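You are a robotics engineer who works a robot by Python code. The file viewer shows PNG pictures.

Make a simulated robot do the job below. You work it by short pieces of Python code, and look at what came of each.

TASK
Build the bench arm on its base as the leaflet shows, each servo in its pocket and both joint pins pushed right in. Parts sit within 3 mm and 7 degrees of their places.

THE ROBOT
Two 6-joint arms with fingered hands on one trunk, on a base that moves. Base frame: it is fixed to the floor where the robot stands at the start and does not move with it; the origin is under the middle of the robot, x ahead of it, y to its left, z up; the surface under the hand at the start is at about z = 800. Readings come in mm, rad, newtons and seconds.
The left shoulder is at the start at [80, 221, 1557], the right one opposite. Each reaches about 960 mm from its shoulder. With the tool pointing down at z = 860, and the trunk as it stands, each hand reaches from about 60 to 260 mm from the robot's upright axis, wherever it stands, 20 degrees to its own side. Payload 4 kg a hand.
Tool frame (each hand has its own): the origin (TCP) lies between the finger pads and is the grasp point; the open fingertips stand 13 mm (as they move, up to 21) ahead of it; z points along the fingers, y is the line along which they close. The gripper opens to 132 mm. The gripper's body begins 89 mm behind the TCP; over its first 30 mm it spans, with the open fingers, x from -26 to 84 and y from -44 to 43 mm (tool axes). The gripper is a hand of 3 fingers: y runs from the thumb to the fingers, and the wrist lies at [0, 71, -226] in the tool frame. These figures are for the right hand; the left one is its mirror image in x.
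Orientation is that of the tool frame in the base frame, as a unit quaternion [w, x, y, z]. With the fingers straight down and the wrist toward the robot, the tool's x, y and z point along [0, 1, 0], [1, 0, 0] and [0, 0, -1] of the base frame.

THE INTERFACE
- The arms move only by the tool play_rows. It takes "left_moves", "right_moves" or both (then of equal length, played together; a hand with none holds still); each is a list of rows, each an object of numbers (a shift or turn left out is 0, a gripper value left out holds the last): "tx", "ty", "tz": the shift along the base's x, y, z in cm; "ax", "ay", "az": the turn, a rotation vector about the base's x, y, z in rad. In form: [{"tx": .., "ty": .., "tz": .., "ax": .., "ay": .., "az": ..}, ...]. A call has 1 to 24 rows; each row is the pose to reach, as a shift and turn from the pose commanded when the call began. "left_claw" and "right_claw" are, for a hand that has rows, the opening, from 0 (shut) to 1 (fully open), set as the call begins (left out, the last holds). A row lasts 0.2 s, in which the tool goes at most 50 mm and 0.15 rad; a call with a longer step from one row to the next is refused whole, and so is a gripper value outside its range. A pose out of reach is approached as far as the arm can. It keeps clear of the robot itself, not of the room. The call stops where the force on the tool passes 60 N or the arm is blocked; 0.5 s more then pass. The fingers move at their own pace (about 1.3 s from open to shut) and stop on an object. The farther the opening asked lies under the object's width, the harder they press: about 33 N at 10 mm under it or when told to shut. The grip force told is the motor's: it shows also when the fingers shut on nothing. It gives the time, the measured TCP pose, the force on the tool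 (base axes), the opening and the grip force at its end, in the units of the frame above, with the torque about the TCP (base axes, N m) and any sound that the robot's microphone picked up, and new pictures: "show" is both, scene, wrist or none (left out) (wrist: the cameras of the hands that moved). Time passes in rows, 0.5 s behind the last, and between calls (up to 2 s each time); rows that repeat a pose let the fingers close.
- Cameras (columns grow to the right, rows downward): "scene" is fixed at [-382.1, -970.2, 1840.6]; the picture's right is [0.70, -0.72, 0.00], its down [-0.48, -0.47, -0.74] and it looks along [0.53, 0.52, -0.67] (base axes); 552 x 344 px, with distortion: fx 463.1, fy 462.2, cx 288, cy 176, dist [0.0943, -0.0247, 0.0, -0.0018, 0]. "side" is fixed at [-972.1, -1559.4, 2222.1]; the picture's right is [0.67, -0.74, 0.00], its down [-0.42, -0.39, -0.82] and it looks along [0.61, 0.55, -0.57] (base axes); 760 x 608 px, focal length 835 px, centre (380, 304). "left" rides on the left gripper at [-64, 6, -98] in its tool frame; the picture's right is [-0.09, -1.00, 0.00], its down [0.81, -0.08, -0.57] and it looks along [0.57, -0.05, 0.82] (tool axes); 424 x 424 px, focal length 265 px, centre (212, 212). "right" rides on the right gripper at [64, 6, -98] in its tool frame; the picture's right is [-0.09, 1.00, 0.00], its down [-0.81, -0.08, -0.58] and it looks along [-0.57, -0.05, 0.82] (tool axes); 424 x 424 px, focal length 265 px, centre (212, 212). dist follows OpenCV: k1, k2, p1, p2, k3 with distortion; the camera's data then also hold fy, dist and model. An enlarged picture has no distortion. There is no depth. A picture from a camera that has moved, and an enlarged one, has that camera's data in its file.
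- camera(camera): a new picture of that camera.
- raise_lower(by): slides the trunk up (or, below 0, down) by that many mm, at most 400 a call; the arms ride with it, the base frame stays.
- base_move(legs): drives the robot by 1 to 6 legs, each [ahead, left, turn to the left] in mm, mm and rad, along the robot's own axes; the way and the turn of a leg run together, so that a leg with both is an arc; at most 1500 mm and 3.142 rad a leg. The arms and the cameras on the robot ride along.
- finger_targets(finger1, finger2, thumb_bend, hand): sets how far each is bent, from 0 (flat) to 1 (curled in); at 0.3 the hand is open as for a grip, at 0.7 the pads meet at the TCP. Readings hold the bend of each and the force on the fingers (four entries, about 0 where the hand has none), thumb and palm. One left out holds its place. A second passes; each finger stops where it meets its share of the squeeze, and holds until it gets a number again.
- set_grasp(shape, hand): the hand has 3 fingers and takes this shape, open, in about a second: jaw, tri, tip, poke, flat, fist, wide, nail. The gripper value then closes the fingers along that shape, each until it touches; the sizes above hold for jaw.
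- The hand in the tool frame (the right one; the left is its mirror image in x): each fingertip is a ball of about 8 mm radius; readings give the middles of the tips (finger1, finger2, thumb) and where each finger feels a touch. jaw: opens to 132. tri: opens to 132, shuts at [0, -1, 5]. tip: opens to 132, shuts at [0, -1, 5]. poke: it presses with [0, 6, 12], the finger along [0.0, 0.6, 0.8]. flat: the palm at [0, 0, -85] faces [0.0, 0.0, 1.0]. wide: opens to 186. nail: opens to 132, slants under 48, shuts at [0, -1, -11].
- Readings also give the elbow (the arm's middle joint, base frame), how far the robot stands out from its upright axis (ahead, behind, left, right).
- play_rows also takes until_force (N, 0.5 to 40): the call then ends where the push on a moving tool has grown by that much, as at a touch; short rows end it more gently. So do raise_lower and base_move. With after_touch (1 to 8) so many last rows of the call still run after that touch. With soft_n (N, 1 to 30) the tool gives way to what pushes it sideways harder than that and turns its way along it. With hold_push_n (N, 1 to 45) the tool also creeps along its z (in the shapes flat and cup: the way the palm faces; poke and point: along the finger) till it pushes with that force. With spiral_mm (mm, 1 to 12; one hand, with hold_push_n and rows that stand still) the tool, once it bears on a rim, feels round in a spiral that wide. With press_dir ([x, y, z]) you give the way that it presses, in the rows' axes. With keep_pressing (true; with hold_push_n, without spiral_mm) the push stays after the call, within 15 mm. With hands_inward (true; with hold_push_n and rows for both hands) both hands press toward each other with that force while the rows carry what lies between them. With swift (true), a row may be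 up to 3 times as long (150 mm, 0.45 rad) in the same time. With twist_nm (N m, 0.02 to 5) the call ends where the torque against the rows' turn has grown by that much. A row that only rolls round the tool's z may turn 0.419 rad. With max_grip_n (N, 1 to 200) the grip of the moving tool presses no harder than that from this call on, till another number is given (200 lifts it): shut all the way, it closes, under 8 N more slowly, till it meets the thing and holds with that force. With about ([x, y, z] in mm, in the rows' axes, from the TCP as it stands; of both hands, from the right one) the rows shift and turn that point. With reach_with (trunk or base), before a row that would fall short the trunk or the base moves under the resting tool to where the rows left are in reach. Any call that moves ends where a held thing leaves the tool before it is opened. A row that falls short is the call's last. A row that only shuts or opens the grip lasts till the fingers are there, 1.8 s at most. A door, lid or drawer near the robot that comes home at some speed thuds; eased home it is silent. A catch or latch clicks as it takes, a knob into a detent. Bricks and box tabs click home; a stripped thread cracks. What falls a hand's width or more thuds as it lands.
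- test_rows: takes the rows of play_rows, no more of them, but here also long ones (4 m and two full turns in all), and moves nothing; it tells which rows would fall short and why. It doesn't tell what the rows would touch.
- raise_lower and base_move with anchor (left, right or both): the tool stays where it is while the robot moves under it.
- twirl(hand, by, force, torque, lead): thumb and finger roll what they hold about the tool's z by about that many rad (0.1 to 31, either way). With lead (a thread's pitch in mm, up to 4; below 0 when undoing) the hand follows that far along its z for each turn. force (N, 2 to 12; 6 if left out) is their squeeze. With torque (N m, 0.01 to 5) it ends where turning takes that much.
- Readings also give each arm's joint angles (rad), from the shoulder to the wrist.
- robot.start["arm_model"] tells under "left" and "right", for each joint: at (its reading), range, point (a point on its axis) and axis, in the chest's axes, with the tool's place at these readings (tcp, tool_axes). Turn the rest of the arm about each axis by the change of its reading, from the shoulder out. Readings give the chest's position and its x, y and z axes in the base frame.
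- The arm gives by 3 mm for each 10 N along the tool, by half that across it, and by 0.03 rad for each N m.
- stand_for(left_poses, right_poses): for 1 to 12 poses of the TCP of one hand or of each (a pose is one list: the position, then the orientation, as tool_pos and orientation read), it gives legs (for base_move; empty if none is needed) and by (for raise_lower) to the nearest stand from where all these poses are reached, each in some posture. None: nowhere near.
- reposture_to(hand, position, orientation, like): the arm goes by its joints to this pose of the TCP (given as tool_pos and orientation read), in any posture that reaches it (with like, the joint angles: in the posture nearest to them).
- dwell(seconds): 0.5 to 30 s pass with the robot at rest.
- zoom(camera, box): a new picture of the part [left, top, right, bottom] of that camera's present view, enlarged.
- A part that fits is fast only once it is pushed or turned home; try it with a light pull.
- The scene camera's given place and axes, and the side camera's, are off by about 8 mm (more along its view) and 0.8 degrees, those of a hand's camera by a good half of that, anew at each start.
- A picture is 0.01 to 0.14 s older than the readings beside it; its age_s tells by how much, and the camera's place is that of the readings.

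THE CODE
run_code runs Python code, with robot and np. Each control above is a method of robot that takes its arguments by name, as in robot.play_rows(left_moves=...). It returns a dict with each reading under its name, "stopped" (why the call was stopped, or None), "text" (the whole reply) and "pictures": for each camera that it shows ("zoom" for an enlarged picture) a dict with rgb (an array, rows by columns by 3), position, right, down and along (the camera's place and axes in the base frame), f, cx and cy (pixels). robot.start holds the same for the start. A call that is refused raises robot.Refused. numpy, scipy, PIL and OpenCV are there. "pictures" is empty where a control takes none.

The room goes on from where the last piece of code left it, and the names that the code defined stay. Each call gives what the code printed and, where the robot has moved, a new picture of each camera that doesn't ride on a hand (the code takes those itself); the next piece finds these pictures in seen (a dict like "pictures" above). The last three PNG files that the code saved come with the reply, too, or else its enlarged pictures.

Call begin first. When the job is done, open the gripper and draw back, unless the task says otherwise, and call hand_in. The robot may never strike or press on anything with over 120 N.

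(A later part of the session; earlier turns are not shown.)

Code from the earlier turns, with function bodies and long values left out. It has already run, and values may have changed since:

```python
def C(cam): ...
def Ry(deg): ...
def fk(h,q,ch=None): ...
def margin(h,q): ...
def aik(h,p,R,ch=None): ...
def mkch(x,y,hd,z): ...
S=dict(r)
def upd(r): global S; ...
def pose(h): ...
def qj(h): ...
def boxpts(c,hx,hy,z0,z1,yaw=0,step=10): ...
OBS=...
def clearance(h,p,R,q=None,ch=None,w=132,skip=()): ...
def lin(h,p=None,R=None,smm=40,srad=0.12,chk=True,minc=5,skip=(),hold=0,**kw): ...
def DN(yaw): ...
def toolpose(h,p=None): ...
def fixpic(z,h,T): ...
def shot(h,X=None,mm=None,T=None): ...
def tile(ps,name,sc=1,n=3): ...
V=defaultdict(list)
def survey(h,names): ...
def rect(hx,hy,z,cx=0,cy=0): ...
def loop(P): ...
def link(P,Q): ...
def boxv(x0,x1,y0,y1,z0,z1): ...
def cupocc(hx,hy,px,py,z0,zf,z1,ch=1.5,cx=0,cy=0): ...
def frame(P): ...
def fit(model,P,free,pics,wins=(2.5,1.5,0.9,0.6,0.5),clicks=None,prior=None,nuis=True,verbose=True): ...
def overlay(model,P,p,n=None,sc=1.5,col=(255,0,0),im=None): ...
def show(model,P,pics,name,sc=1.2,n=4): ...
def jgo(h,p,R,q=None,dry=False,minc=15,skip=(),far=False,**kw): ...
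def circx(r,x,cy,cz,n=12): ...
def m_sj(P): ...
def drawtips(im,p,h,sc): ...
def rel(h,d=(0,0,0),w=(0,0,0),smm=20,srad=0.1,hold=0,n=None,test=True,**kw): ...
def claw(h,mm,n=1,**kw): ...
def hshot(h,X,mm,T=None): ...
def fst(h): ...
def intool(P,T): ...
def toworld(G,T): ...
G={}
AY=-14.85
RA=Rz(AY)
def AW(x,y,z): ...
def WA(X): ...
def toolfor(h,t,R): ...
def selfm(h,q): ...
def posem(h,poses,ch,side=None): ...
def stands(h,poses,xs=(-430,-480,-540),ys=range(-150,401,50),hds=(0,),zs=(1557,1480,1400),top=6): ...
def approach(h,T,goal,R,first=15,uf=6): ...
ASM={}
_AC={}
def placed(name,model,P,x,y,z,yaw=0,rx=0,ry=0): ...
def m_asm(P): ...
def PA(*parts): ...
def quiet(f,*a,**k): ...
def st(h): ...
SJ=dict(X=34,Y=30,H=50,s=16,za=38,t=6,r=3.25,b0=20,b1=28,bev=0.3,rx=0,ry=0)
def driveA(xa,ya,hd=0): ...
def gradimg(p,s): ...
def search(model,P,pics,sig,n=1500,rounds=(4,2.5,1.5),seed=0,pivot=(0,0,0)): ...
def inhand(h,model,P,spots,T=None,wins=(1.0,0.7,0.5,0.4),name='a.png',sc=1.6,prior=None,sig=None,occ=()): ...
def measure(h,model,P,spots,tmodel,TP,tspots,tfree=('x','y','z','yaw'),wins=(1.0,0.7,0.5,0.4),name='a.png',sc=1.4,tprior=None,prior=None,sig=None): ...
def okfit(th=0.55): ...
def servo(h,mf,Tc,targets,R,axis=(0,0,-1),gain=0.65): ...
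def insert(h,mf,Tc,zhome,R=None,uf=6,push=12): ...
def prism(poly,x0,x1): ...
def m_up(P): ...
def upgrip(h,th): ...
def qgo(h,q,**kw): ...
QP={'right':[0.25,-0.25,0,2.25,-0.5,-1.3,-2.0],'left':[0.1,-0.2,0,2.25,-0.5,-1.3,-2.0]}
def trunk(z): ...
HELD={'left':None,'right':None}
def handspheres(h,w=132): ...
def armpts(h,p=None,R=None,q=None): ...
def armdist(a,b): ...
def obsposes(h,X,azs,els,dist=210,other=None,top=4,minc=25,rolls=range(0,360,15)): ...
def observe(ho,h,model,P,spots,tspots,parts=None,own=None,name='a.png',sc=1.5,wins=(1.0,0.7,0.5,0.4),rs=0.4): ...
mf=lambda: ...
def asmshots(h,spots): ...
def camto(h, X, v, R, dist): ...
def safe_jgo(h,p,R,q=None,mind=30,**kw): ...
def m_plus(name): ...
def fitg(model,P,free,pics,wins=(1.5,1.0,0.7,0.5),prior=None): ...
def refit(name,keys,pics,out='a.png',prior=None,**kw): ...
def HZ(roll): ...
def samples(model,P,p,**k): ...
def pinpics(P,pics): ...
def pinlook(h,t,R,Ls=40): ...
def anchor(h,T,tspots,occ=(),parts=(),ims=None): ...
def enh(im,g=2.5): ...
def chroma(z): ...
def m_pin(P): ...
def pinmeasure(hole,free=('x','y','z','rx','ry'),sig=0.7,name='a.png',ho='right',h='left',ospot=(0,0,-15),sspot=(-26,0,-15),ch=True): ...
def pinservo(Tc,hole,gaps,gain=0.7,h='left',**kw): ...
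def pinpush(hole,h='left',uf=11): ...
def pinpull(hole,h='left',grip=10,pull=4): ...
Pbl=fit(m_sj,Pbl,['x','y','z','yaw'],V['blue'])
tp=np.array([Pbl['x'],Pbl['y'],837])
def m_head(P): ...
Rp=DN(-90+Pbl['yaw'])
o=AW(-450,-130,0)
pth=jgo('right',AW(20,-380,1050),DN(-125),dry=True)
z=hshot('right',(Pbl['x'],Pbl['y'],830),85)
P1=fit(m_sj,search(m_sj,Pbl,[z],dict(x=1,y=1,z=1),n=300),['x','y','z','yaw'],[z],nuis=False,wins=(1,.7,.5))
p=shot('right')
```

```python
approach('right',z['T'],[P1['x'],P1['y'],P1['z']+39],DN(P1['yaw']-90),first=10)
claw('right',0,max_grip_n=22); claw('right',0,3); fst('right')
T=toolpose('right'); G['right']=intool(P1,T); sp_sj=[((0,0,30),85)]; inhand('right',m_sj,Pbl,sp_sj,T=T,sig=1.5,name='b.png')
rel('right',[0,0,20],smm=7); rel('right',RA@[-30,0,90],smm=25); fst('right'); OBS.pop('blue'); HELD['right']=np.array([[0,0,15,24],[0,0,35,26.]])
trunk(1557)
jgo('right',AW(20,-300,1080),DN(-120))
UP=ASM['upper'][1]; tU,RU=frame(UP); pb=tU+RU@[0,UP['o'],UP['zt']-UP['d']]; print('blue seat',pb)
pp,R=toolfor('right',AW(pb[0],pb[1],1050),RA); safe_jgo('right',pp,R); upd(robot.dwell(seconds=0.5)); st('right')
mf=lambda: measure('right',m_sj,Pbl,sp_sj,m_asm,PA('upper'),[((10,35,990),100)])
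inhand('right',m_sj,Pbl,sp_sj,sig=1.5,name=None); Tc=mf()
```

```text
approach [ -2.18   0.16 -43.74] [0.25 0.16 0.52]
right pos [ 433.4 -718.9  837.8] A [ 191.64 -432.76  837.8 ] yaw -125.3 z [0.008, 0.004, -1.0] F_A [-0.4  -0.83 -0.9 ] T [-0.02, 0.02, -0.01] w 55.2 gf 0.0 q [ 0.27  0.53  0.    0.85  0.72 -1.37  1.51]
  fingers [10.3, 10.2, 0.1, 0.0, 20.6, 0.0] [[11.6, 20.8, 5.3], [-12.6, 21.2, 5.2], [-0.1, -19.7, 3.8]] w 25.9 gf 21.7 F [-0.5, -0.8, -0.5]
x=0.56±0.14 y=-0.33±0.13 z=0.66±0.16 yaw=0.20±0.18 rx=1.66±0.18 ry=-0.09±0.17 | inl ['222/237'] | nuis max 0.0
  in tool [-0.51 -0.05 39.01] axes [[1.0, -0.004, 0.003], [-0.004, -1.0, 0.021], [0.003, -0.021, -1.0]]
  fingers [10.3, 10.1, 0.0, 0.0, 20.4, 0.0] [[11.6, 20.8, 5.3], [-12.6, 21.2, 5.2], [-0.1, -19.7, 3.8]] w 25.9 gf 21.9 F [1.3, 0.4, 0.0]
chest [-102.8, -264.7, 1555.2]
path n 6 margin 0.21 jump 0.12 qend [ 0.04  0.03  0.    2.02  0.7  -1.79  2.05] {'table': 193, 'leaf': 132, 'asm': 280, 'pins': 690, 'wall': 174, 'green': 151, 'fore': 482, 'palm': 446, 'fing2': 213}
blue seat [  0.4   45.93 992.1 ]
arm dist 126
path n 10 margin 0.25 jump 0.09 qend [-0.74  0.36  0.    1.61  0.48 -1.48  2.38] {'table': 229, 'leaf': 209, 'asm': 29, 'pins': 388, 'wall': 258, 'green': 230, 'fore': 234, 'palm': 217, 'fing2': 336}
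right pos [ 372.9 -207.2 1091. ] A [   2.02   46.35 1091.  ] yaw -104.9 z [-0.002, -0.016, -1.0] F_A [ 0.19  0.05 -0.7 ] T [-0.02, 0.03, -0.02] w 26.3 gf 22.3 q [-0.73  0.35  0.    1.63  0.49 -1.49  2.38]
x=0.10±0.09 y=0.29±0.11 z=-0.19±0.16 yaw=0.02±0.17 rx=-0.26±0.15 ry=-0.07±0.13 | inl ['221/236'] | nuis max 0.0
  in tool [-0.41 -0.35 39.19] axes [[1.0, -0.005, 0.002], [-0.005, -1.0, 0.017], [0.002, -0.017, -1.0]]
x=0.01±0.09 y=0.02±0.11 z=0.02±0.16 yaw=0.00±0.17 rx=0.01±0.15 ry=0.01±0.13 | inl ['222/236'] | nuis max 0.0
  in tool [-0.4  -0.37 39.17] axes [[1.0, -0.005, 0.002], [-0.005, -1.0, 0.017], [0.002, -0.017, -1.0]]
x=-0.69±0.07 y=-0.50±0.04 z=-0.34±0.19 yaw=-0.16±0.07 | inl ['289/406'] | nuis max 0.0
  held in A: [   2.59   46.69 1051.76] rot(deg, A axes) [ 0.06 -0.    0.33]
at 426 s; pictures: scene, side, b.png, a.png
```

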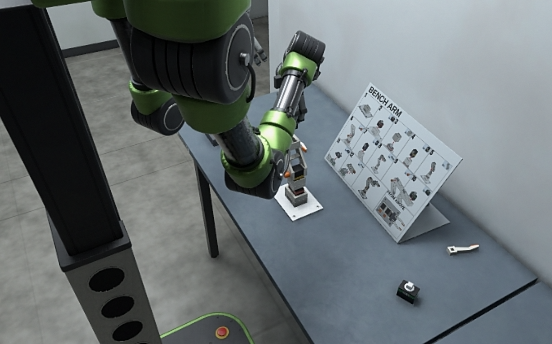

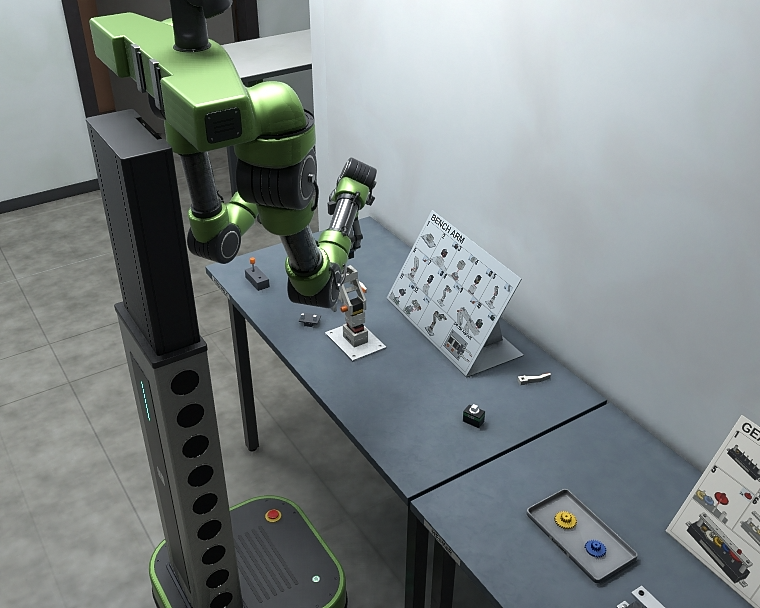

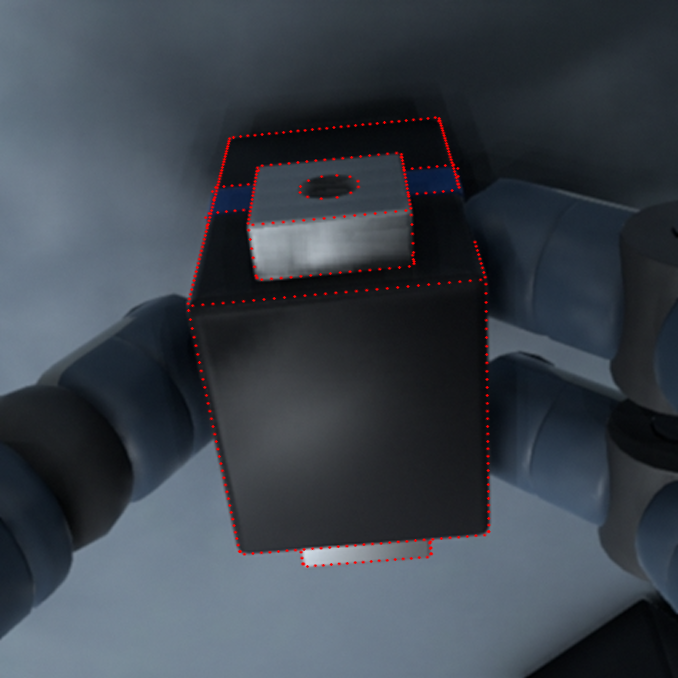

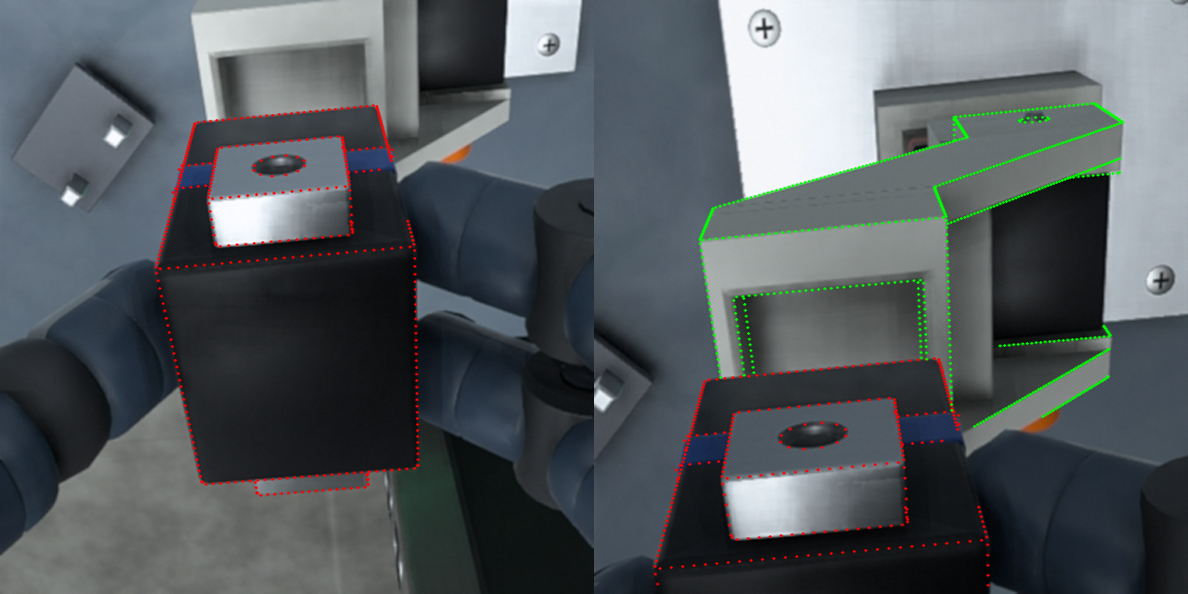

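```python
Tc=servo('right',mf,Tc,[AW(pb[0],pb[1],z_) for z_ in(1030,1019,1015,1012.5)],RA)
e=WA(toworld(G['right'],Tc)[0])-pb
if np.hypot(e[0],e[1])<1.1 and not S['stopped'] and okfit(): Tc=insert('right',mf,Tc,992.1)
```

```text
held A [   0.69   45.73 1029.77] rot [ 0.21 -0.13 -0.21] inl [" ['216/236'] ", " ['283/369'] "]
  held A [   0.25   45.76 1019.12] rot [-0.07 -0.2  -0.16] inl [" ['215/237'] ", " ['272/349'] "]
  held A [   0.54   45.02 1015.11] rot [-0.4  -0.07  0.45] inl [" ['217/237'] ", " ['283/340'] "]
  held A [  -0.3    45.53 1012.08] rot [-0.45  0.01 -0.05] inl [" ['219/236'] ", " ['272/340'] "]
right pos [ 368.7 -206.8 1030.9] A [  -2.14   45.66 1030.9 ] yaw -105.3 z [-0.009, -0.021, -1.0] F_A [ 0.71 -0.74 -0.4 ] T [-0.04, 0.0, 0.05] w 26.3 gf 22.5 q [-0.74  0.31  0.    1.51  0.49 -1.35  2.32]
  held A [  0.41  45.51 991.22] rot [-0.96 -0.39 -0.13] inl [" ['192/209'] ", " ['252/298'] "]
   >> heard: snap | stopped in row 9 (right hand): the force on the tool changed by as much as was asked; the commanded pose now lies on the row's line, as far along as the tool got
STOPPED stopped in row 9 (right hand): the force on the tool changed by as much as was asked; the commanded pose now lies on the row's line, as far along as the tool got
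right pos [ 371.3 -206.3 1029.4] A [   0.24   46.81 1029.4 ] yaw -105.3 z [-0.004, -0.018, -1.0] F_A [-0.88  0.18  2.8 ] T [0.01, 0.0, 0.0] w 27.3 gf 21.7 q [-0.74  0.31  0.    1.51  0.5  -1.34  2.32]
  held A [  0.48  45.44 990.3 ] rot [-1.56 -0.12  0.04] inl [" ['184/206'] ", " ['198/291'] "]
at 435 s; pictures: scene, side, a.png
```

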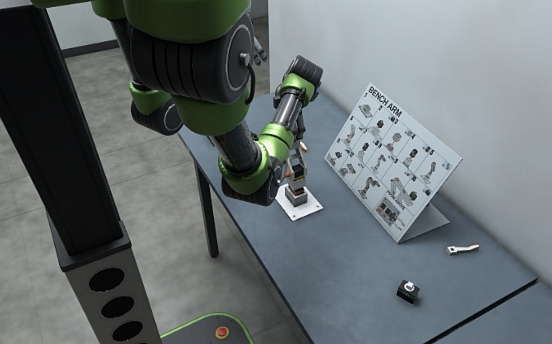

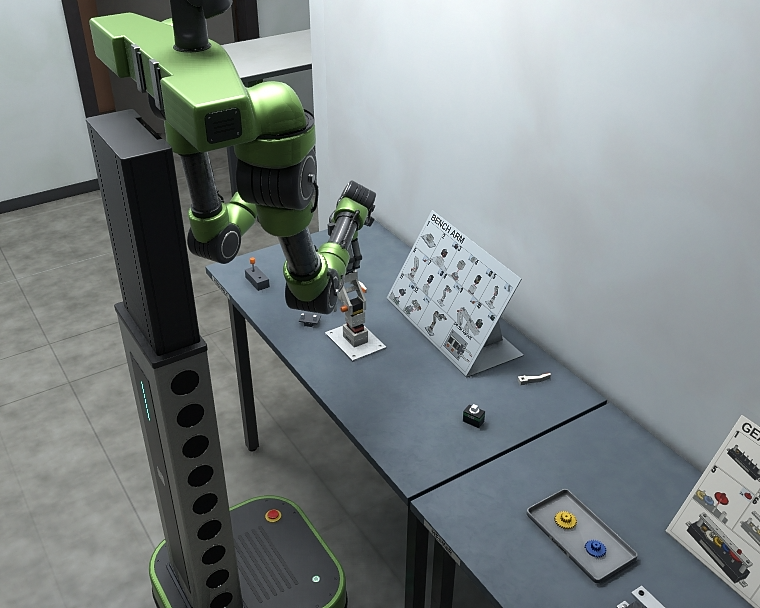

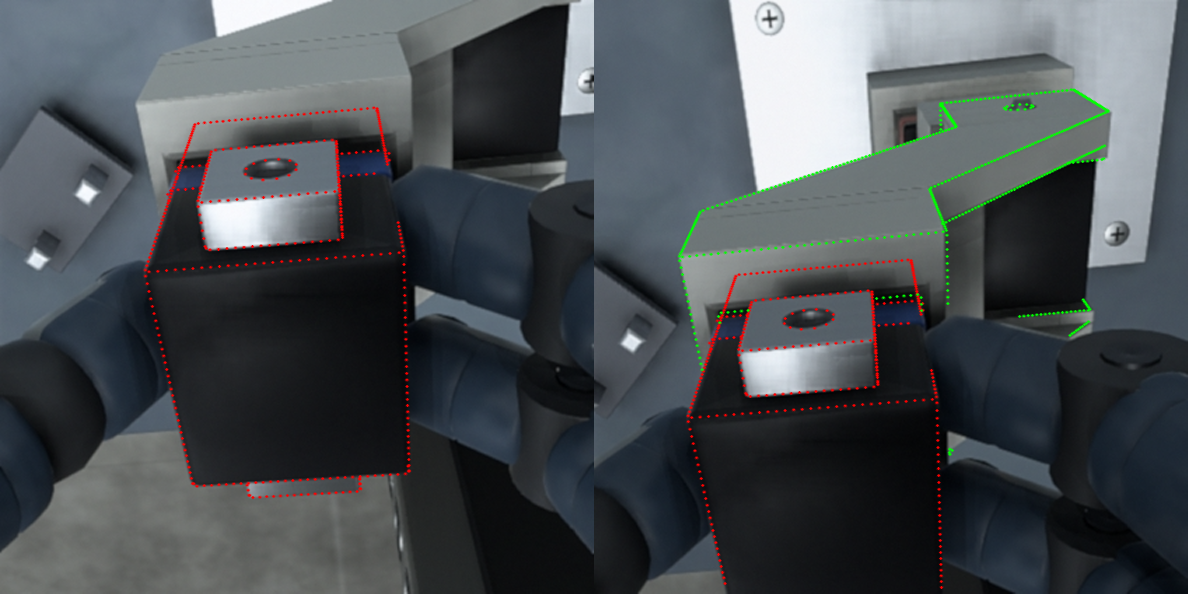

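```python
claw('right',55); HELD['right']=None; rel('right',[0,0,50],smm=15)
placed('blue',m_sj,Pbl,pb[0],pb[1],992.0); OBS['asm']=np.vstack([OBS['asm'],boxpts(AW(0,46,0),23,15,1010,1043,AY)])
safe_jgo('right',AW(-20,-120,1090),DN(-100))
ob=obsposes('left',AW(0,25,960),(-30,-15,0),(0,10,20),dist=260,top=4)
ob2=obsposes('right',AW(0,25,960),(60,75,90),(10,20,30),dist=260,top=4)
```

```text
arm dist 161
path n 5 margin 0.26 jump 0.08 qend [-0.42  0.09  0.    1.97  0.67 -1.75  2.14] {'table': 266, 'leaf': 266, 'asm': 23, 'pins': 410, 'wall': 303, 'green': 348, 'fore': 259, 'palm': 242, 'fing2': 443}
az -15 el 20 roll 195 m 0.42 cl 84 arm 165 [-1.   -0.69  0.    2.1  -1.25 -1.59 -0.88] [-130.4    61.56 1005.67]
az -15 el 20 roll 180 m 0.38 cl 89 arm 157 [-0.78 -0.73  0.    2.18 -1.07 -1.41 -0.85] [-130.74   60.68 1005.4 ]
az -15 el 10 roll 180 m 0.40 cl 95 arm 174 [-1.   -0.75  0.    2.03 -1.2  -1.5  -0.48] [-136.33   62.3   981.2 ]
az -30 el 10 roll 225 m 0.43 cl 76 arm 201 [-0.95 -0.72  0.    1.63 -2.05 -1.44 -0.63] [-120.43   98.4   983.18]
az 90 el 30 roll 60 m 0.60 cl 90 arm 296 [-0.29 -0.33  0.    1.73  1.94 -0.75  1.01] [   3.61  -99.22 1030.59]
az 90 el 10 roll 75 m 0.40 cl 95 arm 311 [-0.24 -0.3   0.    1.62  1.98 -0.55  1.58] [   2.37 -116.21  981.96]
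az 90 el 30 roll 45 m 0.87 cl 90 arm 304 [-0.22 -0.28  0.    1.6   2.   -1.05  0.75] [   3.74  -98.74 1031.43]
az 90 el 20 roll 60 m 0.58 cl 99 arm 311 [-0.26 -0.32  0.    1.64  2.12 -0.73  1.06] [   3.34 -109.83 1007.29]
at 439 s; pictures: scene, side
```

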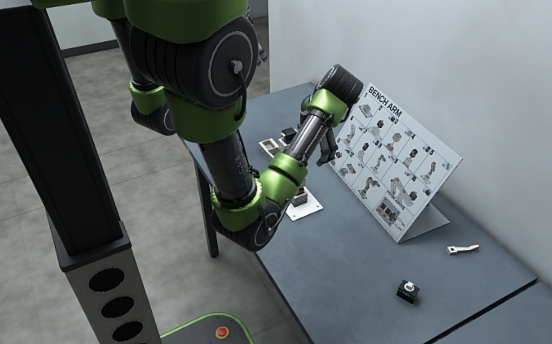

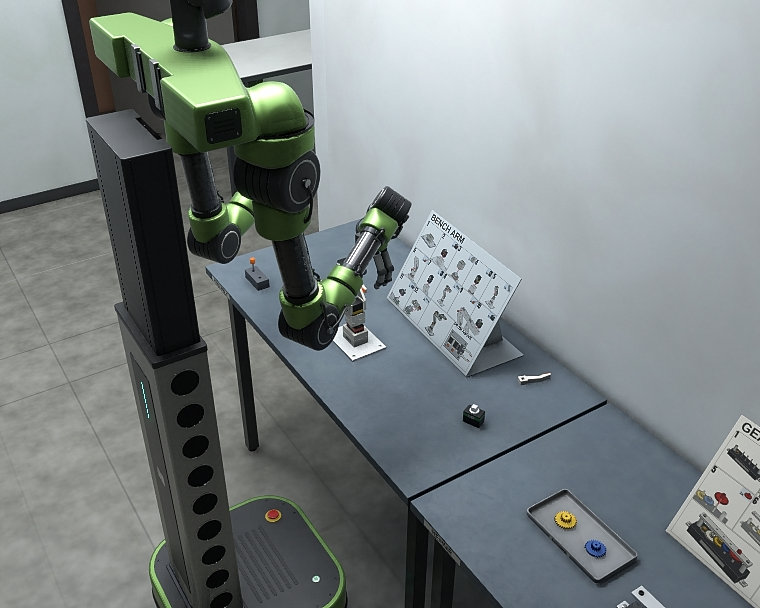

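```python
t_=ob[1]; safe_jgo('left',t_[8],t_[9],q=t_[7],minc=35,left_claw=1.0); upd(robot.dwell(seconds=0.6))
V['asm']=asmshots('left',[((0,0,880),120),((0,20,950),120),((0,45,1015),90)])+asmshots('right',[((0,40,1010),110)])
def tower(pics,top=('blue',),out='a.png'):
    refit('upper',['x','y','z','rx','ry','yaw'],pics,out=None,wins=(2,1.5,1,.7,.5))
    for n in top: refit(n,['x','y','z','rx','ry','yaw'],pics,out=None,wins=(2,1.5,1,.7,.5))
    refit('upper',['x','y','z','rx','ry','yaw'],pics,out=out,wins=(.7,.5))
tower(V['asm'][:3])
```

```text
arm dist 103
path n 12 margin 0.38 jump 0.19 qend [-0.78 -0.73  0.    2.18 -1.07 -1.41 -0.85] {'table': 178, 'leaf': 252, 'asm': -2, 'pins': 281, 'wall': 321, 'green': 485, 'fore': 185, 'palm': 160, 'fing2': 566}
Traceback (most recent call last):
  File "code101", line 2, in <module>
    t_=ob[1]; safe_jgo('left',t_[8],t_[9],q=t_[7],minc=35,left_claw=1.0); upd(robot.dwell(seconds=0.6))
              ~~~~~~~~^^^^^^^^^^^^^^^^^^^^^^^^^^^^^^^^^^^^^^^^^^^^^^^^^^
  File "code75", line 9, in safe_jgo
    return jgo(h,p,R,q=q,**kw)
  File "code32", line 20, in jgo
    if c is None or c[0]<-0.03 or c[1]>0.8 or min(v for k,v in c[2].items() if k not in skip)<minc: raise Exception('bad path')
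                                                                                                    ^^^^^^^^^^^^^^^^^^^^^^^^^^^
Exception: bad path
at 439 s; pictures: none, as the robot has not moved
```

```python
from scipy.spatial import cKDTree
def plan_go(h,p,R,q=None,minc=35,mind=35,n=150,seed=0,dry=False,**kw):
    p=np.array(p,float); q0=qj(h); o='left' if h=='right' else 'right'; ao=armpts(o)
    if q is None: q=min([s for s in aik(h,p,R) if margin(h,s)>0.02],key=lambda s:np.abs(s-q0).sum())
    tree=cKDTree(np.vstack(list(OBS.values()))); w=max(S[h+'_gripper_width'],kw.get(h+'_claw',0)*132); Hs=handspheres(h,w); tt=np.linspace(0,1,8)[:,None]
    def cl(qq):
        pp,RR,pts=fk(h,qq); c=np.vstack([Hs[:,:3]@RR.T+pp+[3,0,-1.5],pts[3]*(1-tt)+pts[5]*tt,pts[1]*(1-tt)+pts[3]*tt]); rad=np.r_[Hs[:,3],[55]*8,[65]*8]
        return min((tree.query(c)[0]-rad).min()-minc,(c[:,2]-rad).min()-800-minc,armdist((c,rad),ao)-mind,(selfm(h,qq)+0.02)*200,(margin(h,qq)-0.03)*200)
    floor=min(0,cl(q0),cl(q))-2
    def seg(a,b):
        m=1e9
        for t in np.linspace(0,1,max(4,int(np.abs(b-a).max()/0.08)))[1:-1]:
            m=min(m,cl(a+(b-a)*t))
            if m<floor: break
        return m
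    via=None
    if seg(q0,q)<floor:
        rng=np.random.default_rng(seed); cands=[]
        for k in range(n*4):
            t=rng.uniform(.25,.75); v=q0+(q-q0)*t+rng.normal(size=7)*np.array([.3,.25,0,.25,.3,.3,.3])*rng.uniform(.4,1.4)
            if cl(v)>0: cands.append((np.linalg.norm(v-q0)+np.linalg.norm(q-v),v))
        for _,v in sorted(cands,key=lambda c:c[0])[:n]:
            if seg(q0,v)>=floor and seg(v,q)>=floor: via=v; break
        if via is None: raise Exception('no path')
        print('via',via)
    if dry: return via
    if via is not None:
        r=quiet(qgo,h,via,far=True,minc=5,**kw); print(quiet.out.strip()[:230]); assert not r['stopped'] and 'short' not in r['text']
    r=quiet(jgo,h,p,R,q=q,far=True,minc=5,**kw); print(quiet.out.strip()[:230]); assert not r['stopped'] and 'short' not in r['text']
    upd(robot.dwell(seconds=0.5)); return r
plan_go('left',t_[8],t_[9],q=t_[7],minc=45,left_claw=1.0)
V['asm']=asmshots('left',[((0,0,880),120),((0,20,950),120),((0,45,1015),90)])
def tower(pics,top=('blue',),out='a.png'):
    refit('upper',['x','y','z','rx','ry','yaw'],pics,out=None,wins=(2,1.5,1,.7,.5))
    for n in top: refit(n,['x','y','z','rx','ry','yaw'],pics,out=None,wins=(2,1.5,1,.7,.5))
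    refit('upper',['x','y','z','rx','ry','yaw'],pics,out=out,wins=(.7,.5))
tower(V['asm'])
```

```text
via [-0.12 -0.52  0.    2.05 -0.81 -1.35 -1.48]
path n 10 margin 0.48 jump 0.08 qend [-0.12 -0.51  0.    2.04 -0.82 -1.34 -1.48] {'table': 126, 'leaf': 269, 'asm': 64, 'pins': 209, 'wall': 327, 'green': 555, 'fore': 154, 'palm': 100, 'fing2': 630}
path n 5 margin 0.38 jump 0.15 qend [-0.77 -0.73  0.    2.19 -1.07 -1.4  -0.86] {'table': 130, 'leaf': 335, 'asm': 89, 'pins': 212, 'wall': 484, 'green': 470, 'fore': 175, 'palm': 121, 'fing2': 582}
p_x=1.70±0.21 p_y=-0.51±0.07 p_z=922.62±0.09 p_rx=-0.34±0.04 p_ry=0.90±0.09 p_yaw=0.21±0.08 | inl ['504/748', '489/634', '358/503'] nuis 0.9
p_x=-1.10±0.53 p_y=46.18±0.12 p_z=992.10±0.08 p_rx=-0.10±0.17 p_ry=0.18±0.16 p_yaw=-0.23±0.15 | inl ['488/748', '468/588', '350/469'] nuis 0.9
p_x=1.71±0.22 p_y=-0.45±0.07 p_z=922.57±0.09 p_rx=-0.33±0.03 p_ry=0.88±0.08 p_yaw=0.13±0.08 | inl ['539/748', '536/643', '373/501'] nuis 0.8
at 444 s; pictures: scene, side, a.png
```

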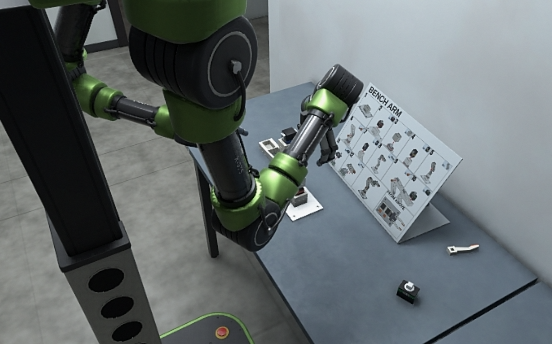

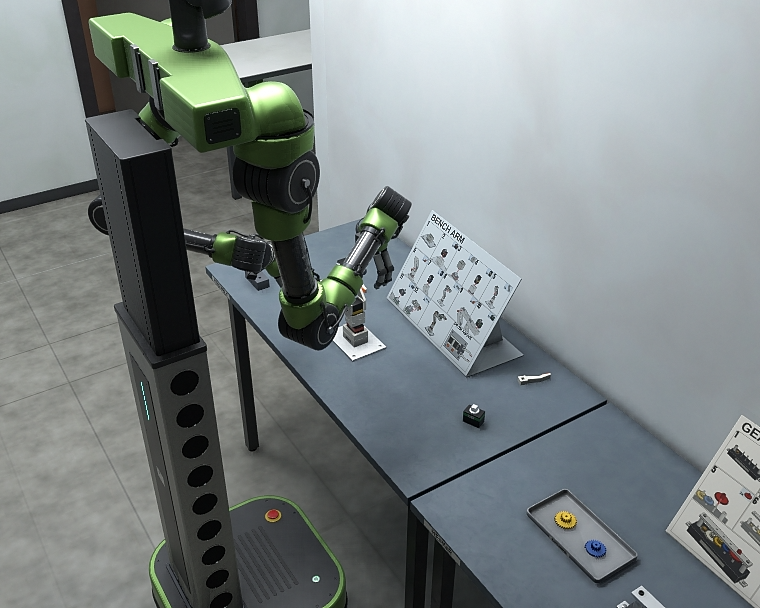

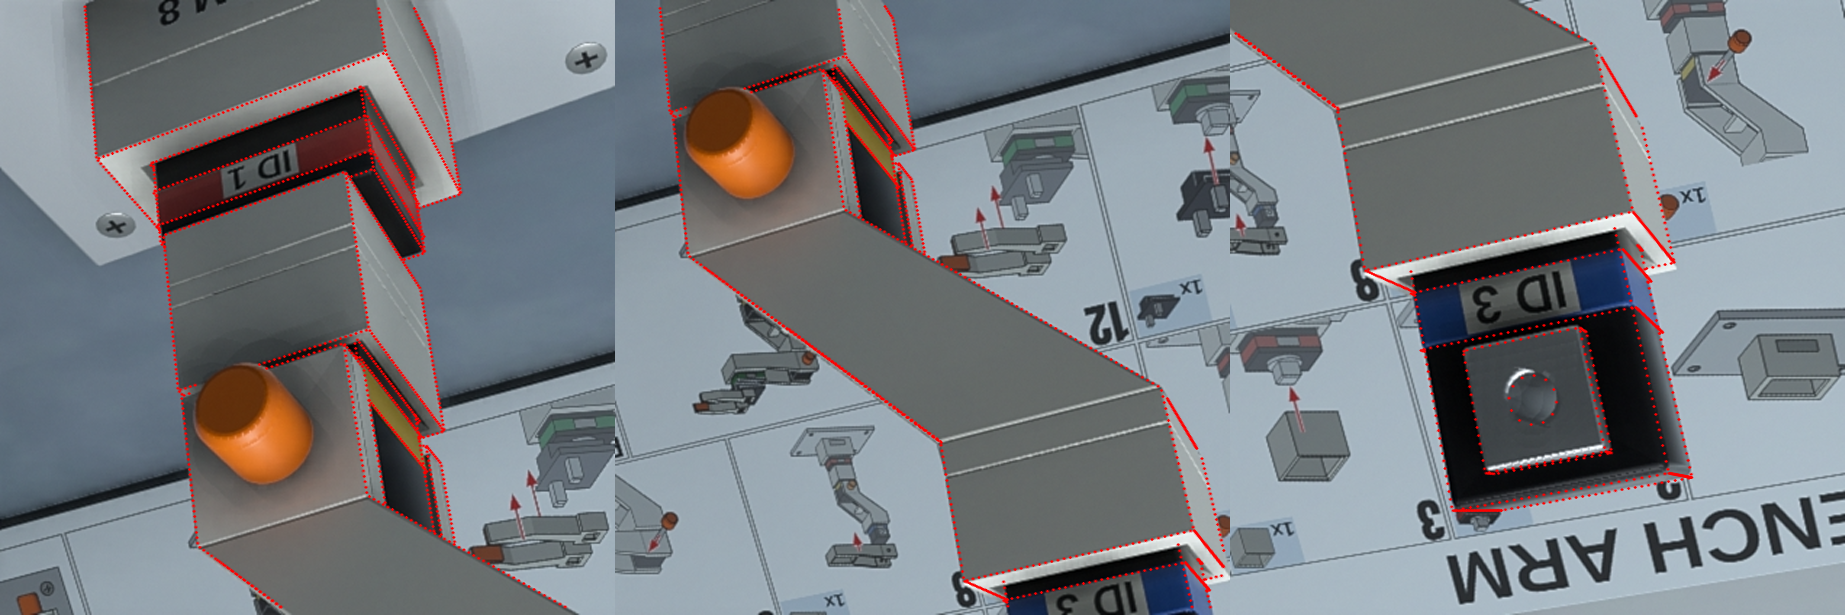

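```python
ASM['upper'][1].update(x=0.3,y=0.1,z=923.9,rx=-0.3,ry=0,yaw=0); ASM['blue'][1].update(x=0.3,y=46.0,z=992.0,rx=-0.2,ry=0,yaw=0); _AC.clear()
def m_fo(P):
    W=P['W']/2; f=P['f']/2; z1=P['z1']; z0=P['z0']; y1=-P['y1']; y2=-P['y2']; zt=P['zt']; wi=P['wi']/2; wf=P['wf']/2; sl=8.2; ws=23.3; yc=-P['yc']
    out=[(f,z0),(f,z1),(-f,z1),(y1,zt),(y2,zt),(y2,z0)]; E=[];O=[]
    X=lambda x,pl:[np.array([x,y,z],float) for y,z in pl]
    for s in(-1,1):
        E+=loop(X(s*W,out))+loop(circx(P['r'],s*W,0,0))
        E+=loop(X(s*wi,[(-f,z1),(y1,zt),(y1,z0),(-f,z0)]))[:3]
        E+=loop(X(s*wf,[(-f,z1),(-f,z0),(-sl,z0),(-sl,sl),(sl,sl),(sl,z0),(f,z0),(f,z1)]))
        E+=link(X(s*W,out[:2]),X(s*wf,out[:2]))+link(X(s*wi,out[2:3]),X(s*wf,out[2:3]))
        O+=[prism([(-f,z1),(y1,zt),(y1,z0),(-f,z0)],s*wi,s*W),boxv(s*ws,s*W,-f,f,z0,z1),boxv(s*wf,s*W,-f,-sl,z0,z1),boxv(s*wf,s*W,sl,f,z0,z1),boxv(s*wf,s*W,-f,f,sl,z1)]
    E+=link(X(-W,out[4:]),X(W,out[4:]))+link(X(-wi,[(y1,zt),(y1,z0)]),X(wi,[(y1,zt),(y1,z0)]))
    E+=loop(rect(P['px']/2,P['py']/2,zt-1.5,0,yc))+loop(rect(P['px']/2,P['py']/2,zt-P['d'],0,yc))
    O+=cupocc(W,(y1-y2)/2,P['px']/2,P['py']/2,z0,zt-P['d'],zt,1.5,0,(y1+y2)/2)
    return E,O
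Pf=dict(W=52.8,f=32,z1=15,z0=-15,y1=68,y2=122,zt=9,yc=95,wi=40.5,wf=35,r=3.4,px=30.6,py=46.6,d=17.6,yaw=166.5,rx=0,ry=0)
c=np.array([476.25,20.45,815])-122*np.array([0.2334,0.9724,0]); Pf.update(x=c[0],y=c[1],z=815)
Pf=fit(m_fo,search(m_fo,Pf,V['fore'],dict(x=1,y=1,z=1,yaw=.3),n=400),['x','y','z','yaw'],V['fore'],wins=(1.5,1))
Pf=fit(m_fo,Pf,['x','y','z','yaw','W','f','y1','y2','zt','yc','wi','wf','px','py','d'],V['fore'],wins=(1.2,.8,.5),prior={'z':(814.5,.5)})
show(m_fo,Pf,V['fore'],'a.png',2)
tF,RF=frame(Pf); gF=np.array([0,-34,7.]); pkF=tF+RF@gF; print(WA(pkF))
for h in('left','right'):
    stands(h,[(pkF,DN(Pf['yaw']-180)),(pkF+[0,0,25],DN(Pf['yaw']-180))],xs=(-400,-430,-480),ys=range(-150,501,50),zs=(1585,1557),top=4)
    stands(h,[(AW(0,12,1037),DN(165.15)),(AW(0,12,1095),DN(165.15))],xs=(-430,-480,-540),ys=range(-200,501,50),zs=(1585,1557),top=4)
```

```text
x=447.48±0.38 y=-97.73±0.39 z=815.03±0.37 yaw=166.36±0.05 | inl ['502/752', '473/740'] | nuis max 1.7
x=447.69±0.39 y=-98.39±0.45 z=814.08±0.46 yaw=166.31±0.05 W=53.29±0.15 f=32.24±0.20 y1=68.43±0.20 y2=123.05±0.33 zt=8.65±0.19 yc=95.76±0.26 wi=40.19±0.11 wf=34.71±0.11 px=30.73±0.10 py=46.78±0.14 d=19.65±0.16 | inl ['595/753', '579/741'] | nuis max 0.8
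[ 45.74 204.68 821.08]
left [(0.16, -400, 200, 0, 1557), (0.16, -400, 100, 0, 1585), (0.16, -400, -150, 0, 1585), (0.14, -400, -100, 0, 1585)] | now 0.04
left [(0.66, -540, 200, 0, 1585), (0.64, -480, 250, 0, 1585), (0.64, -540, 200, 0, 1557), (0.61, -480, 200, 0, 1585)] | now 0.08
right [(0.17, -400, 300, 0, 1585), (0.13, -400, 500, 0, 1585), (0.13, -400, 350, 0, 1585), (0.12, -400, 450, 0, 1585)] | now -9.00
right [(0.64, -540, -150, 0, 1585), (0.64, -540, -200, 0, 1557), (0.62, -480, -200, 0, 1585), (0.6, -480, -150, 0, 1585)] | now 0.49
at 444 s; pictures: a.png
```

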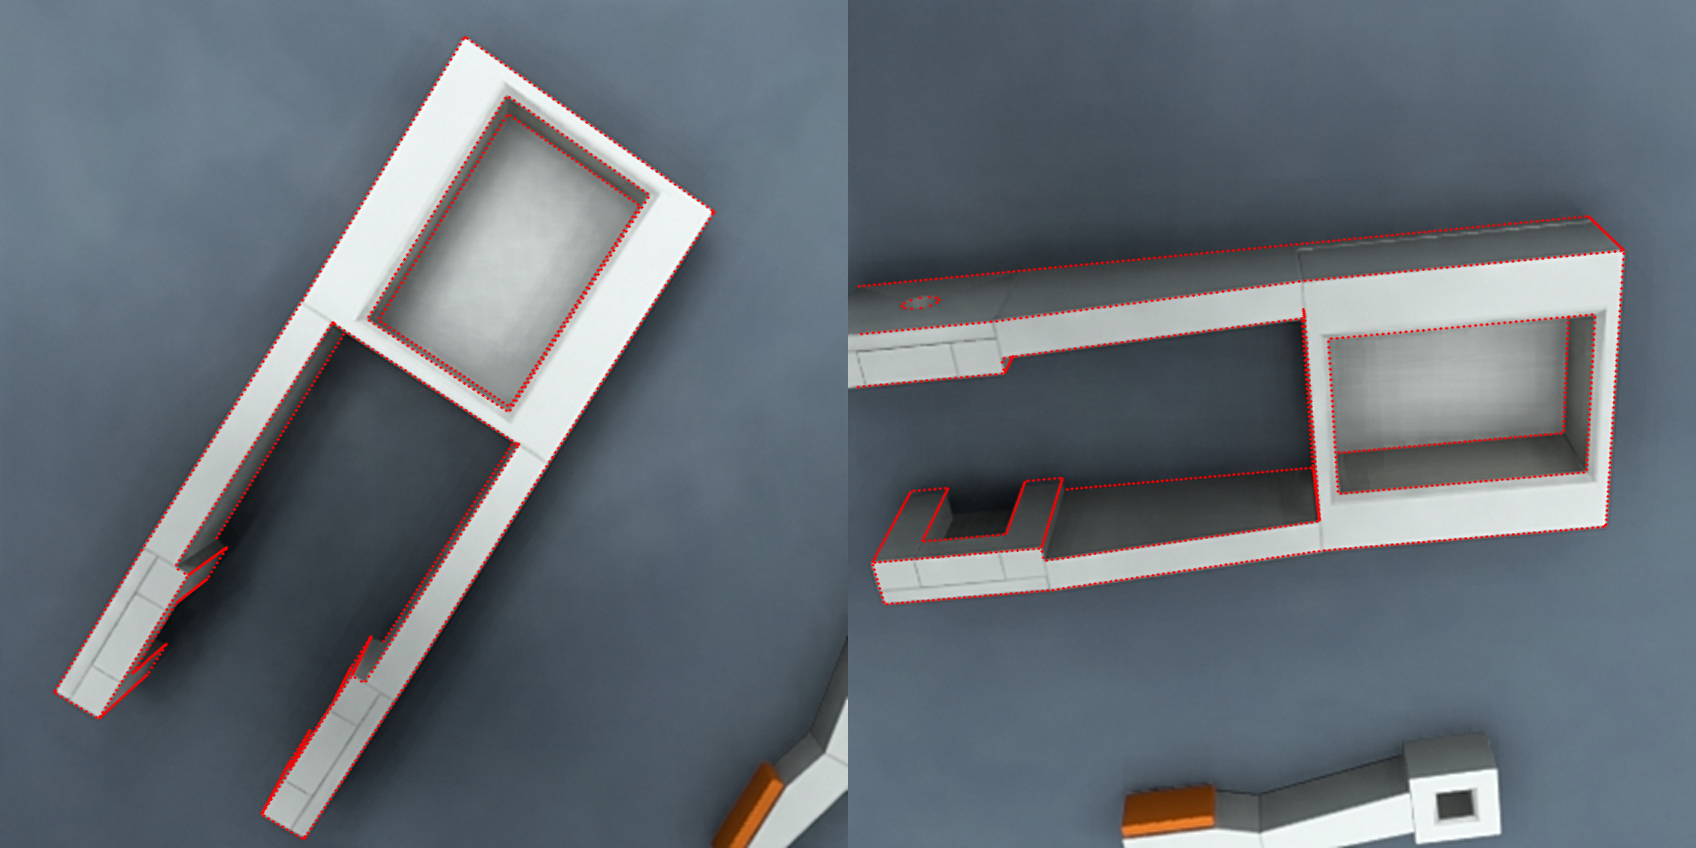

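```python
RpF=DN(Pf['yaw']-180)
for xa,ya,z in((-400,150,1557),(-400,150,1580),(-400,100,1580),(-380,130,1580),(-380,130,1557),(-360,130,1580),(-400,170,1570)):
    o=AW(xa,ya,0); ch=mkch(o[0],o[1],AY,z); a=posem('left',[(pkF,RpF),(pkF+[0,0,25],RpF)],ch); b=posem('left',[(pkF+[0,0,60],RpF)],ch); c=posem('left',[(AW(0,12,1037),DN(165.15)),(AW(0,12,1095),DN(165.15))],ch)
    print(xa,ya,z,'%.2f %.2f %.2f'%(a[0],b[0],c[0]),a[1][0] if a[1] else None,c[1][0] if c[1] else None)
```

```text
-400 150 1557 0.10 -0.03 0.42 [-0.36  0.36  0.    0.78  0.25 -1.8   0.35] [-0.96  0.16  0.    1.72 -0.56 -1.45 -2.23]
-400 150 1580 0.13 0.05 0.47 [-0.36  0.44  0.    0.58  0.24 -1.68  0.32] [-0.96  0.15  0.    1.66 -0.57 -1.4  -2.2 ]
-400 100 1580 0.14 0.01 0.48 [-0.26  0.36  0.    0.7   0.18 -1.75  0.24] [-0.89  0.05  0.    1.79 -0.54 -1.38 -2.27]
-380 130 1580 0.14 0.01 0.45 [-0.33  0.32  0.    0.78  0.23 -1.76  0.32] [-0.97  0.08  0.    1.75 -0.57 -1.42 -2.2 ]
-380 130 1557 0.05 -0.06 0.40 [-0.33  0.27  0.    0.93  0.24 -1.86  0.34] [-0.97  0.09  0.    1.81 -0.57 -1.47 -2.23]
-360 130 1580 0.12 -0.00 0.43 [-0.35  0.24  0.    0.88  0.24 -1.79  0.34] [-1.02  0.05  0.    1.79 -0.59 -1.44 -2.17]
-400 170 1570 0.16 0.04 0.45 [-0.4   0.44  0.    0.61  0.27 -1.71  0.36] [-0.99  0.2   0.    1.63 -0.58 -1.42 -2.19]
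at 444 s; pictures: none, as the robot has not moved
```

```python
import inspect, time
for k,v in OBS.items(): print(k,v.shape,WA(v).min(0),WA(v).max(0))
```

```text
leaf (704, 3) [ 163.05 -316.99  800.  ] [ 372.68  123.92 1062.  ]
asm (1296, 3) [-42. -31. 800.] [  26.   64. 1043.]
pins (384, 3) [-120.14  374.82  800.  ] [-79.9  464.92 874.  ]
wall (1200, 3) [ 386.8  -720.35  800.  ] [ 398.87  983.46 1500.  ]
green (210, 3) [  54.04 -463.55  800.  ] [ 100.08 -409.35  851.  ]
fore (560, 3) [ 20.41 153.69 800.  ] [ 75.69 294.88 831.  ]
palm (245, 3) [-92.66 103.88 800.  ] [-24.18 172.36 836.  ]
fing2 (132, 3) [ 265.46 -431.8   800.  ] [ 357.56 -388.98  815.  ]
at 444 s; pictures: none, as the robot has not moved
```

```python
for h in('left','right'):
    st(h)
    p,R,_=fk(h,np.array(QP[h])); print('park',WA(p),R[:,2])
    try: print(plan_go(h,p+[3,0,-1.5],R,q=np.array(QP[h]),dry=True))
    except Exception as e: print(e)
tile([C('scene'),C('side')],'a.png',1.2)
```

```text
left pos [ 246.6 -159.4 1004.1] A [-132.31   60.18 1004.1 ] yaw -127.5 z [0.541, -0.203, -0.816] F_A [-0.96 -0.67  0.6 ] T [0.01, -0.02, 0.01] w 132.1 gf 0.0 q [-0.81 -0.73  0.    2.19 -1.06 -1.43 -0.84]
park [  44.13  352.96 1131.11] [ 0.47 -0.02 -0.88]
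via [-0.31 -0.61  0.    2.06 -0.89 -1.39 -1.33]
[-0.31 -0.61  0.    2.06 -0.89 -1.39 -1.33]
right pos [ 308.1 -361.7 1089.7] A [ -21.02 -119.6  1089.7 ] yaw -100.0 z [-0.004, 0.002, -1.0] F_A [ 0.25 -0.55  0.1 ] T [0.02, -0.02, -0.02] w 54.7 gf 0.1 q [-0.43  0.09  0.    1.98  0.67 -1.75  2.14]
park [  -5.88 -480.22 1088.7 ] [ 0.38 -0.07 -0.92]
None
at 444 s; pictures: a.png
```

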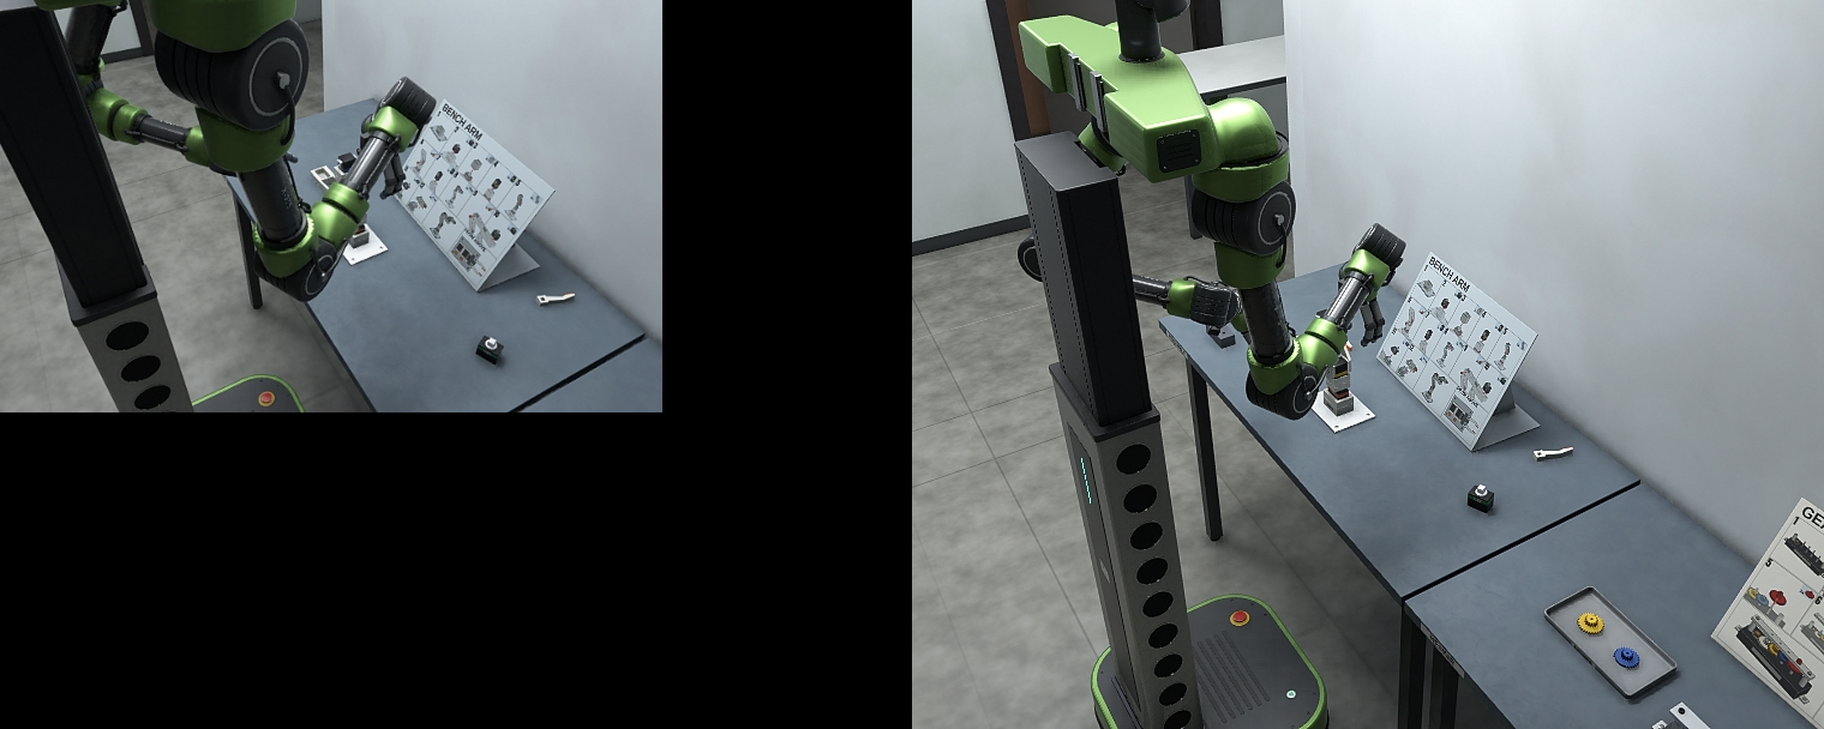

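```python
for h in('right','left'):
    p,R,_=fk(h,np.array(QP[h])); plan_go(h,p+[3,0,-1.5],R,q=np.array(QP[h])); st(h)
print(WA(armpts('right')[0]).round(0)[-16:])
print(S.keys())
print(S['text'] if 'text' in S else '')
```

```text
path n 35 margin 0.28 jump 0.13 qend [ 0.24 -0.24  0.    2.24 -0.51 -1.29 -1.99] {'table': 267, 'leaf': 174, 'asm': 124, 'pins': 531, 'wall': 226, 'green': 227, 'fore': 347, 'palm': 316, 'fing2': 327}
right pos [ 234.4 -714.2 1086.5] A [  -1.92 -479.22 1086.5 ] yaw 89.9 z [0.381, -0.074, -0.922] F_A [ 0.32 -0.02  0.3 ] T [-0.06, 0.0, 0.0] w 54.7 gf 0.0 q [ 0.24 -0.25  0.    2.25 -0.51 -1.3  -1.99]
via [-0.17 -0.27  0.    2.28 -0.81 -1.29 -1.34]
path n 8 margin 0.29 jump 0.14 qend [-0.16 -0.26  0.    2.27 -0.82 -1.29 -1.34] {'table': 188, 'leaf': 265, 'asm': 40, 'pins': 316, 'wall': 307, 'green': 441, 'fore': 213, 'palm': 183, 'fing2': 525}
path n 7 margin 0.33 jump 0.11 qend [ 0.5   0.01  0.    2.09 -0.51 -1.29 -1.99] {'table': 301, 'leaf': 246, 'asm': 75, 'pins': 289, 'wall': 299, 'green': 539, 'fore': 270, 'palm': 281, 'fing2': 580}
left pos [ 493.4   77.  1131.8] A [  45.66  351.94 1131.8 ] yaw -105.5 z [0.477, -0.012, -0.879] F_A [0.18 1.29 0.4 ] T [-0.03, -0.02, -0.01] w 132.1 gf 0.0 q [ 0.5  -0.01  0.    2.11 -0.5  -1.3  -2.  ]
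[[-429. -336. 1183.]
 [-384. -348. 1199.]
 [-338. -359. 1214.]
 [-293. -371. 1229.]
 [-248. -382. 1244.]
 [-202. -394. 1260.]
 [-157. -405. 1275.]
 [-112. -417. 1290.]
 [-373. -351. 1556.]
 [-381. -349. 1503.]
 [-389. -347. 1449.]
 [-397. -345. 1396.]
 [-405. -342. 1343.]
 [-413. -340. 1290.]
 [-421. -338. 1237.]
 [-429. -336. 1183.]]
dict_keys(['stopped', 'text', 'time', 'left_tool_pos', 'left_orientation', 'left_wrist_force', 'left_mean force', 'left_wrist_torque', 'left_gripper_width', 'left_gripper_force', 'left_shape', 'left_bend', 'left_finger forces', 'left_fingertips', 'left_joint angles', 'left_elbow', 'right_tool_pos', 'right_orientation', 'right_wrist_force', 'right_mean force', 'right_wrist_torque', 'right_gripper_width', 'right_gripper_force', 'right_shape', 'right_bend', 'right_finger forces', 'right_fingertips', 'right_joint angles', 'right_elbow', 'trunk travel left (down, up)', 'robot x, y, heading', 'stands out', 'chest position', 'chest axes', 'pictures', "right joints allow a turn about the tool's z of", '_last', 'right hand out of reach, approached as far as the arm can', "left joints allow a turn about the tool's z of", 'right_touch', 'heard', 'stopped in row 7 (right hand)', 'left_touch', 'stopped in row 8 (left hand)', 'stopped in row 8 (right hand)', 'stopped in row 5 (left hand)', 'stopped in row 9 (left hand)', 'stopped in row 17 (left hand)', 'stopped in row 9 (right hand)'])
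time: 0.5
left_tool_pos: [600.2, 221.2, 940.4]
left_orientation: [-0.001, 0.707, 0.707, -0.001]
left_wrist_force: [0.2, -1.2, 0.4]
left_mean force: [0.54, 0.22, -0.55]
left_wrist_torque: [-0.01, 0.01, 0.01]
left_gripper_width: 132.0
left_gripper_force: 0.0
left_shape: jaw
left_bend: [0.3, 0.3, 0.3]
left_finger forces: [0.0, 0.0, 0.1, 0.1, 0.0, 0.1]
left_fingertips: [[-12.2, 73.3, 4.7], [12.4, 74.7, 4.8], [0.7, -74.6, 3.5]]
left_joint angles: [0.0, 0.681, 0.0, 0.644, 0.0, -2.021, 0.0]
left_elbow: [346.8, 222.0, 1289.2]
right_tool_pos: [584.7, -92.7, 942.9]
right_orientation: [0.0, 0.707, 0.707, -0.001]
right_wrist_force: [0.0, -0.9, -0.3]
right_mean force: [-0.19, 0.15, -0.33]
right_wrist_torque: [0.01, -0.01, -0.03]
right_gripper_width: 131.9
right_gripper_force: 0.0
right_shape: jaw
right_bend: [0.3, 0.3, 0.3]
right_finger forces: [0.0, 0.0, 0.0, 0.0, 0.0, 0.0]
right_fingertips: [[12.3, 73.4, 5.3], [-12.1, 74.5, 5.4], [1.0, -74.6, 4.5]]
right_joint angles: [-0.222, 0.663, 0.0, 0.681, 0.157, -2.023, 0.239]
right_elbow: [333.5, -163.7, 1285.1]
trunk travel left (down, up): [-809.0, 31.0]
robot x, y, heading: [0.1, -2.2, 0.0]
stands out: [727.0, 290.0, 293.0, 306.0]
chest position: [5.2, 0.2, 1556.7]
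chest axes: [[1.0, 0.0, -0.0035], [0.0, 1.0, -0.0003], [0.0035, 0.0003, 1.0]]
at 457 s; pictures: scene, side
```

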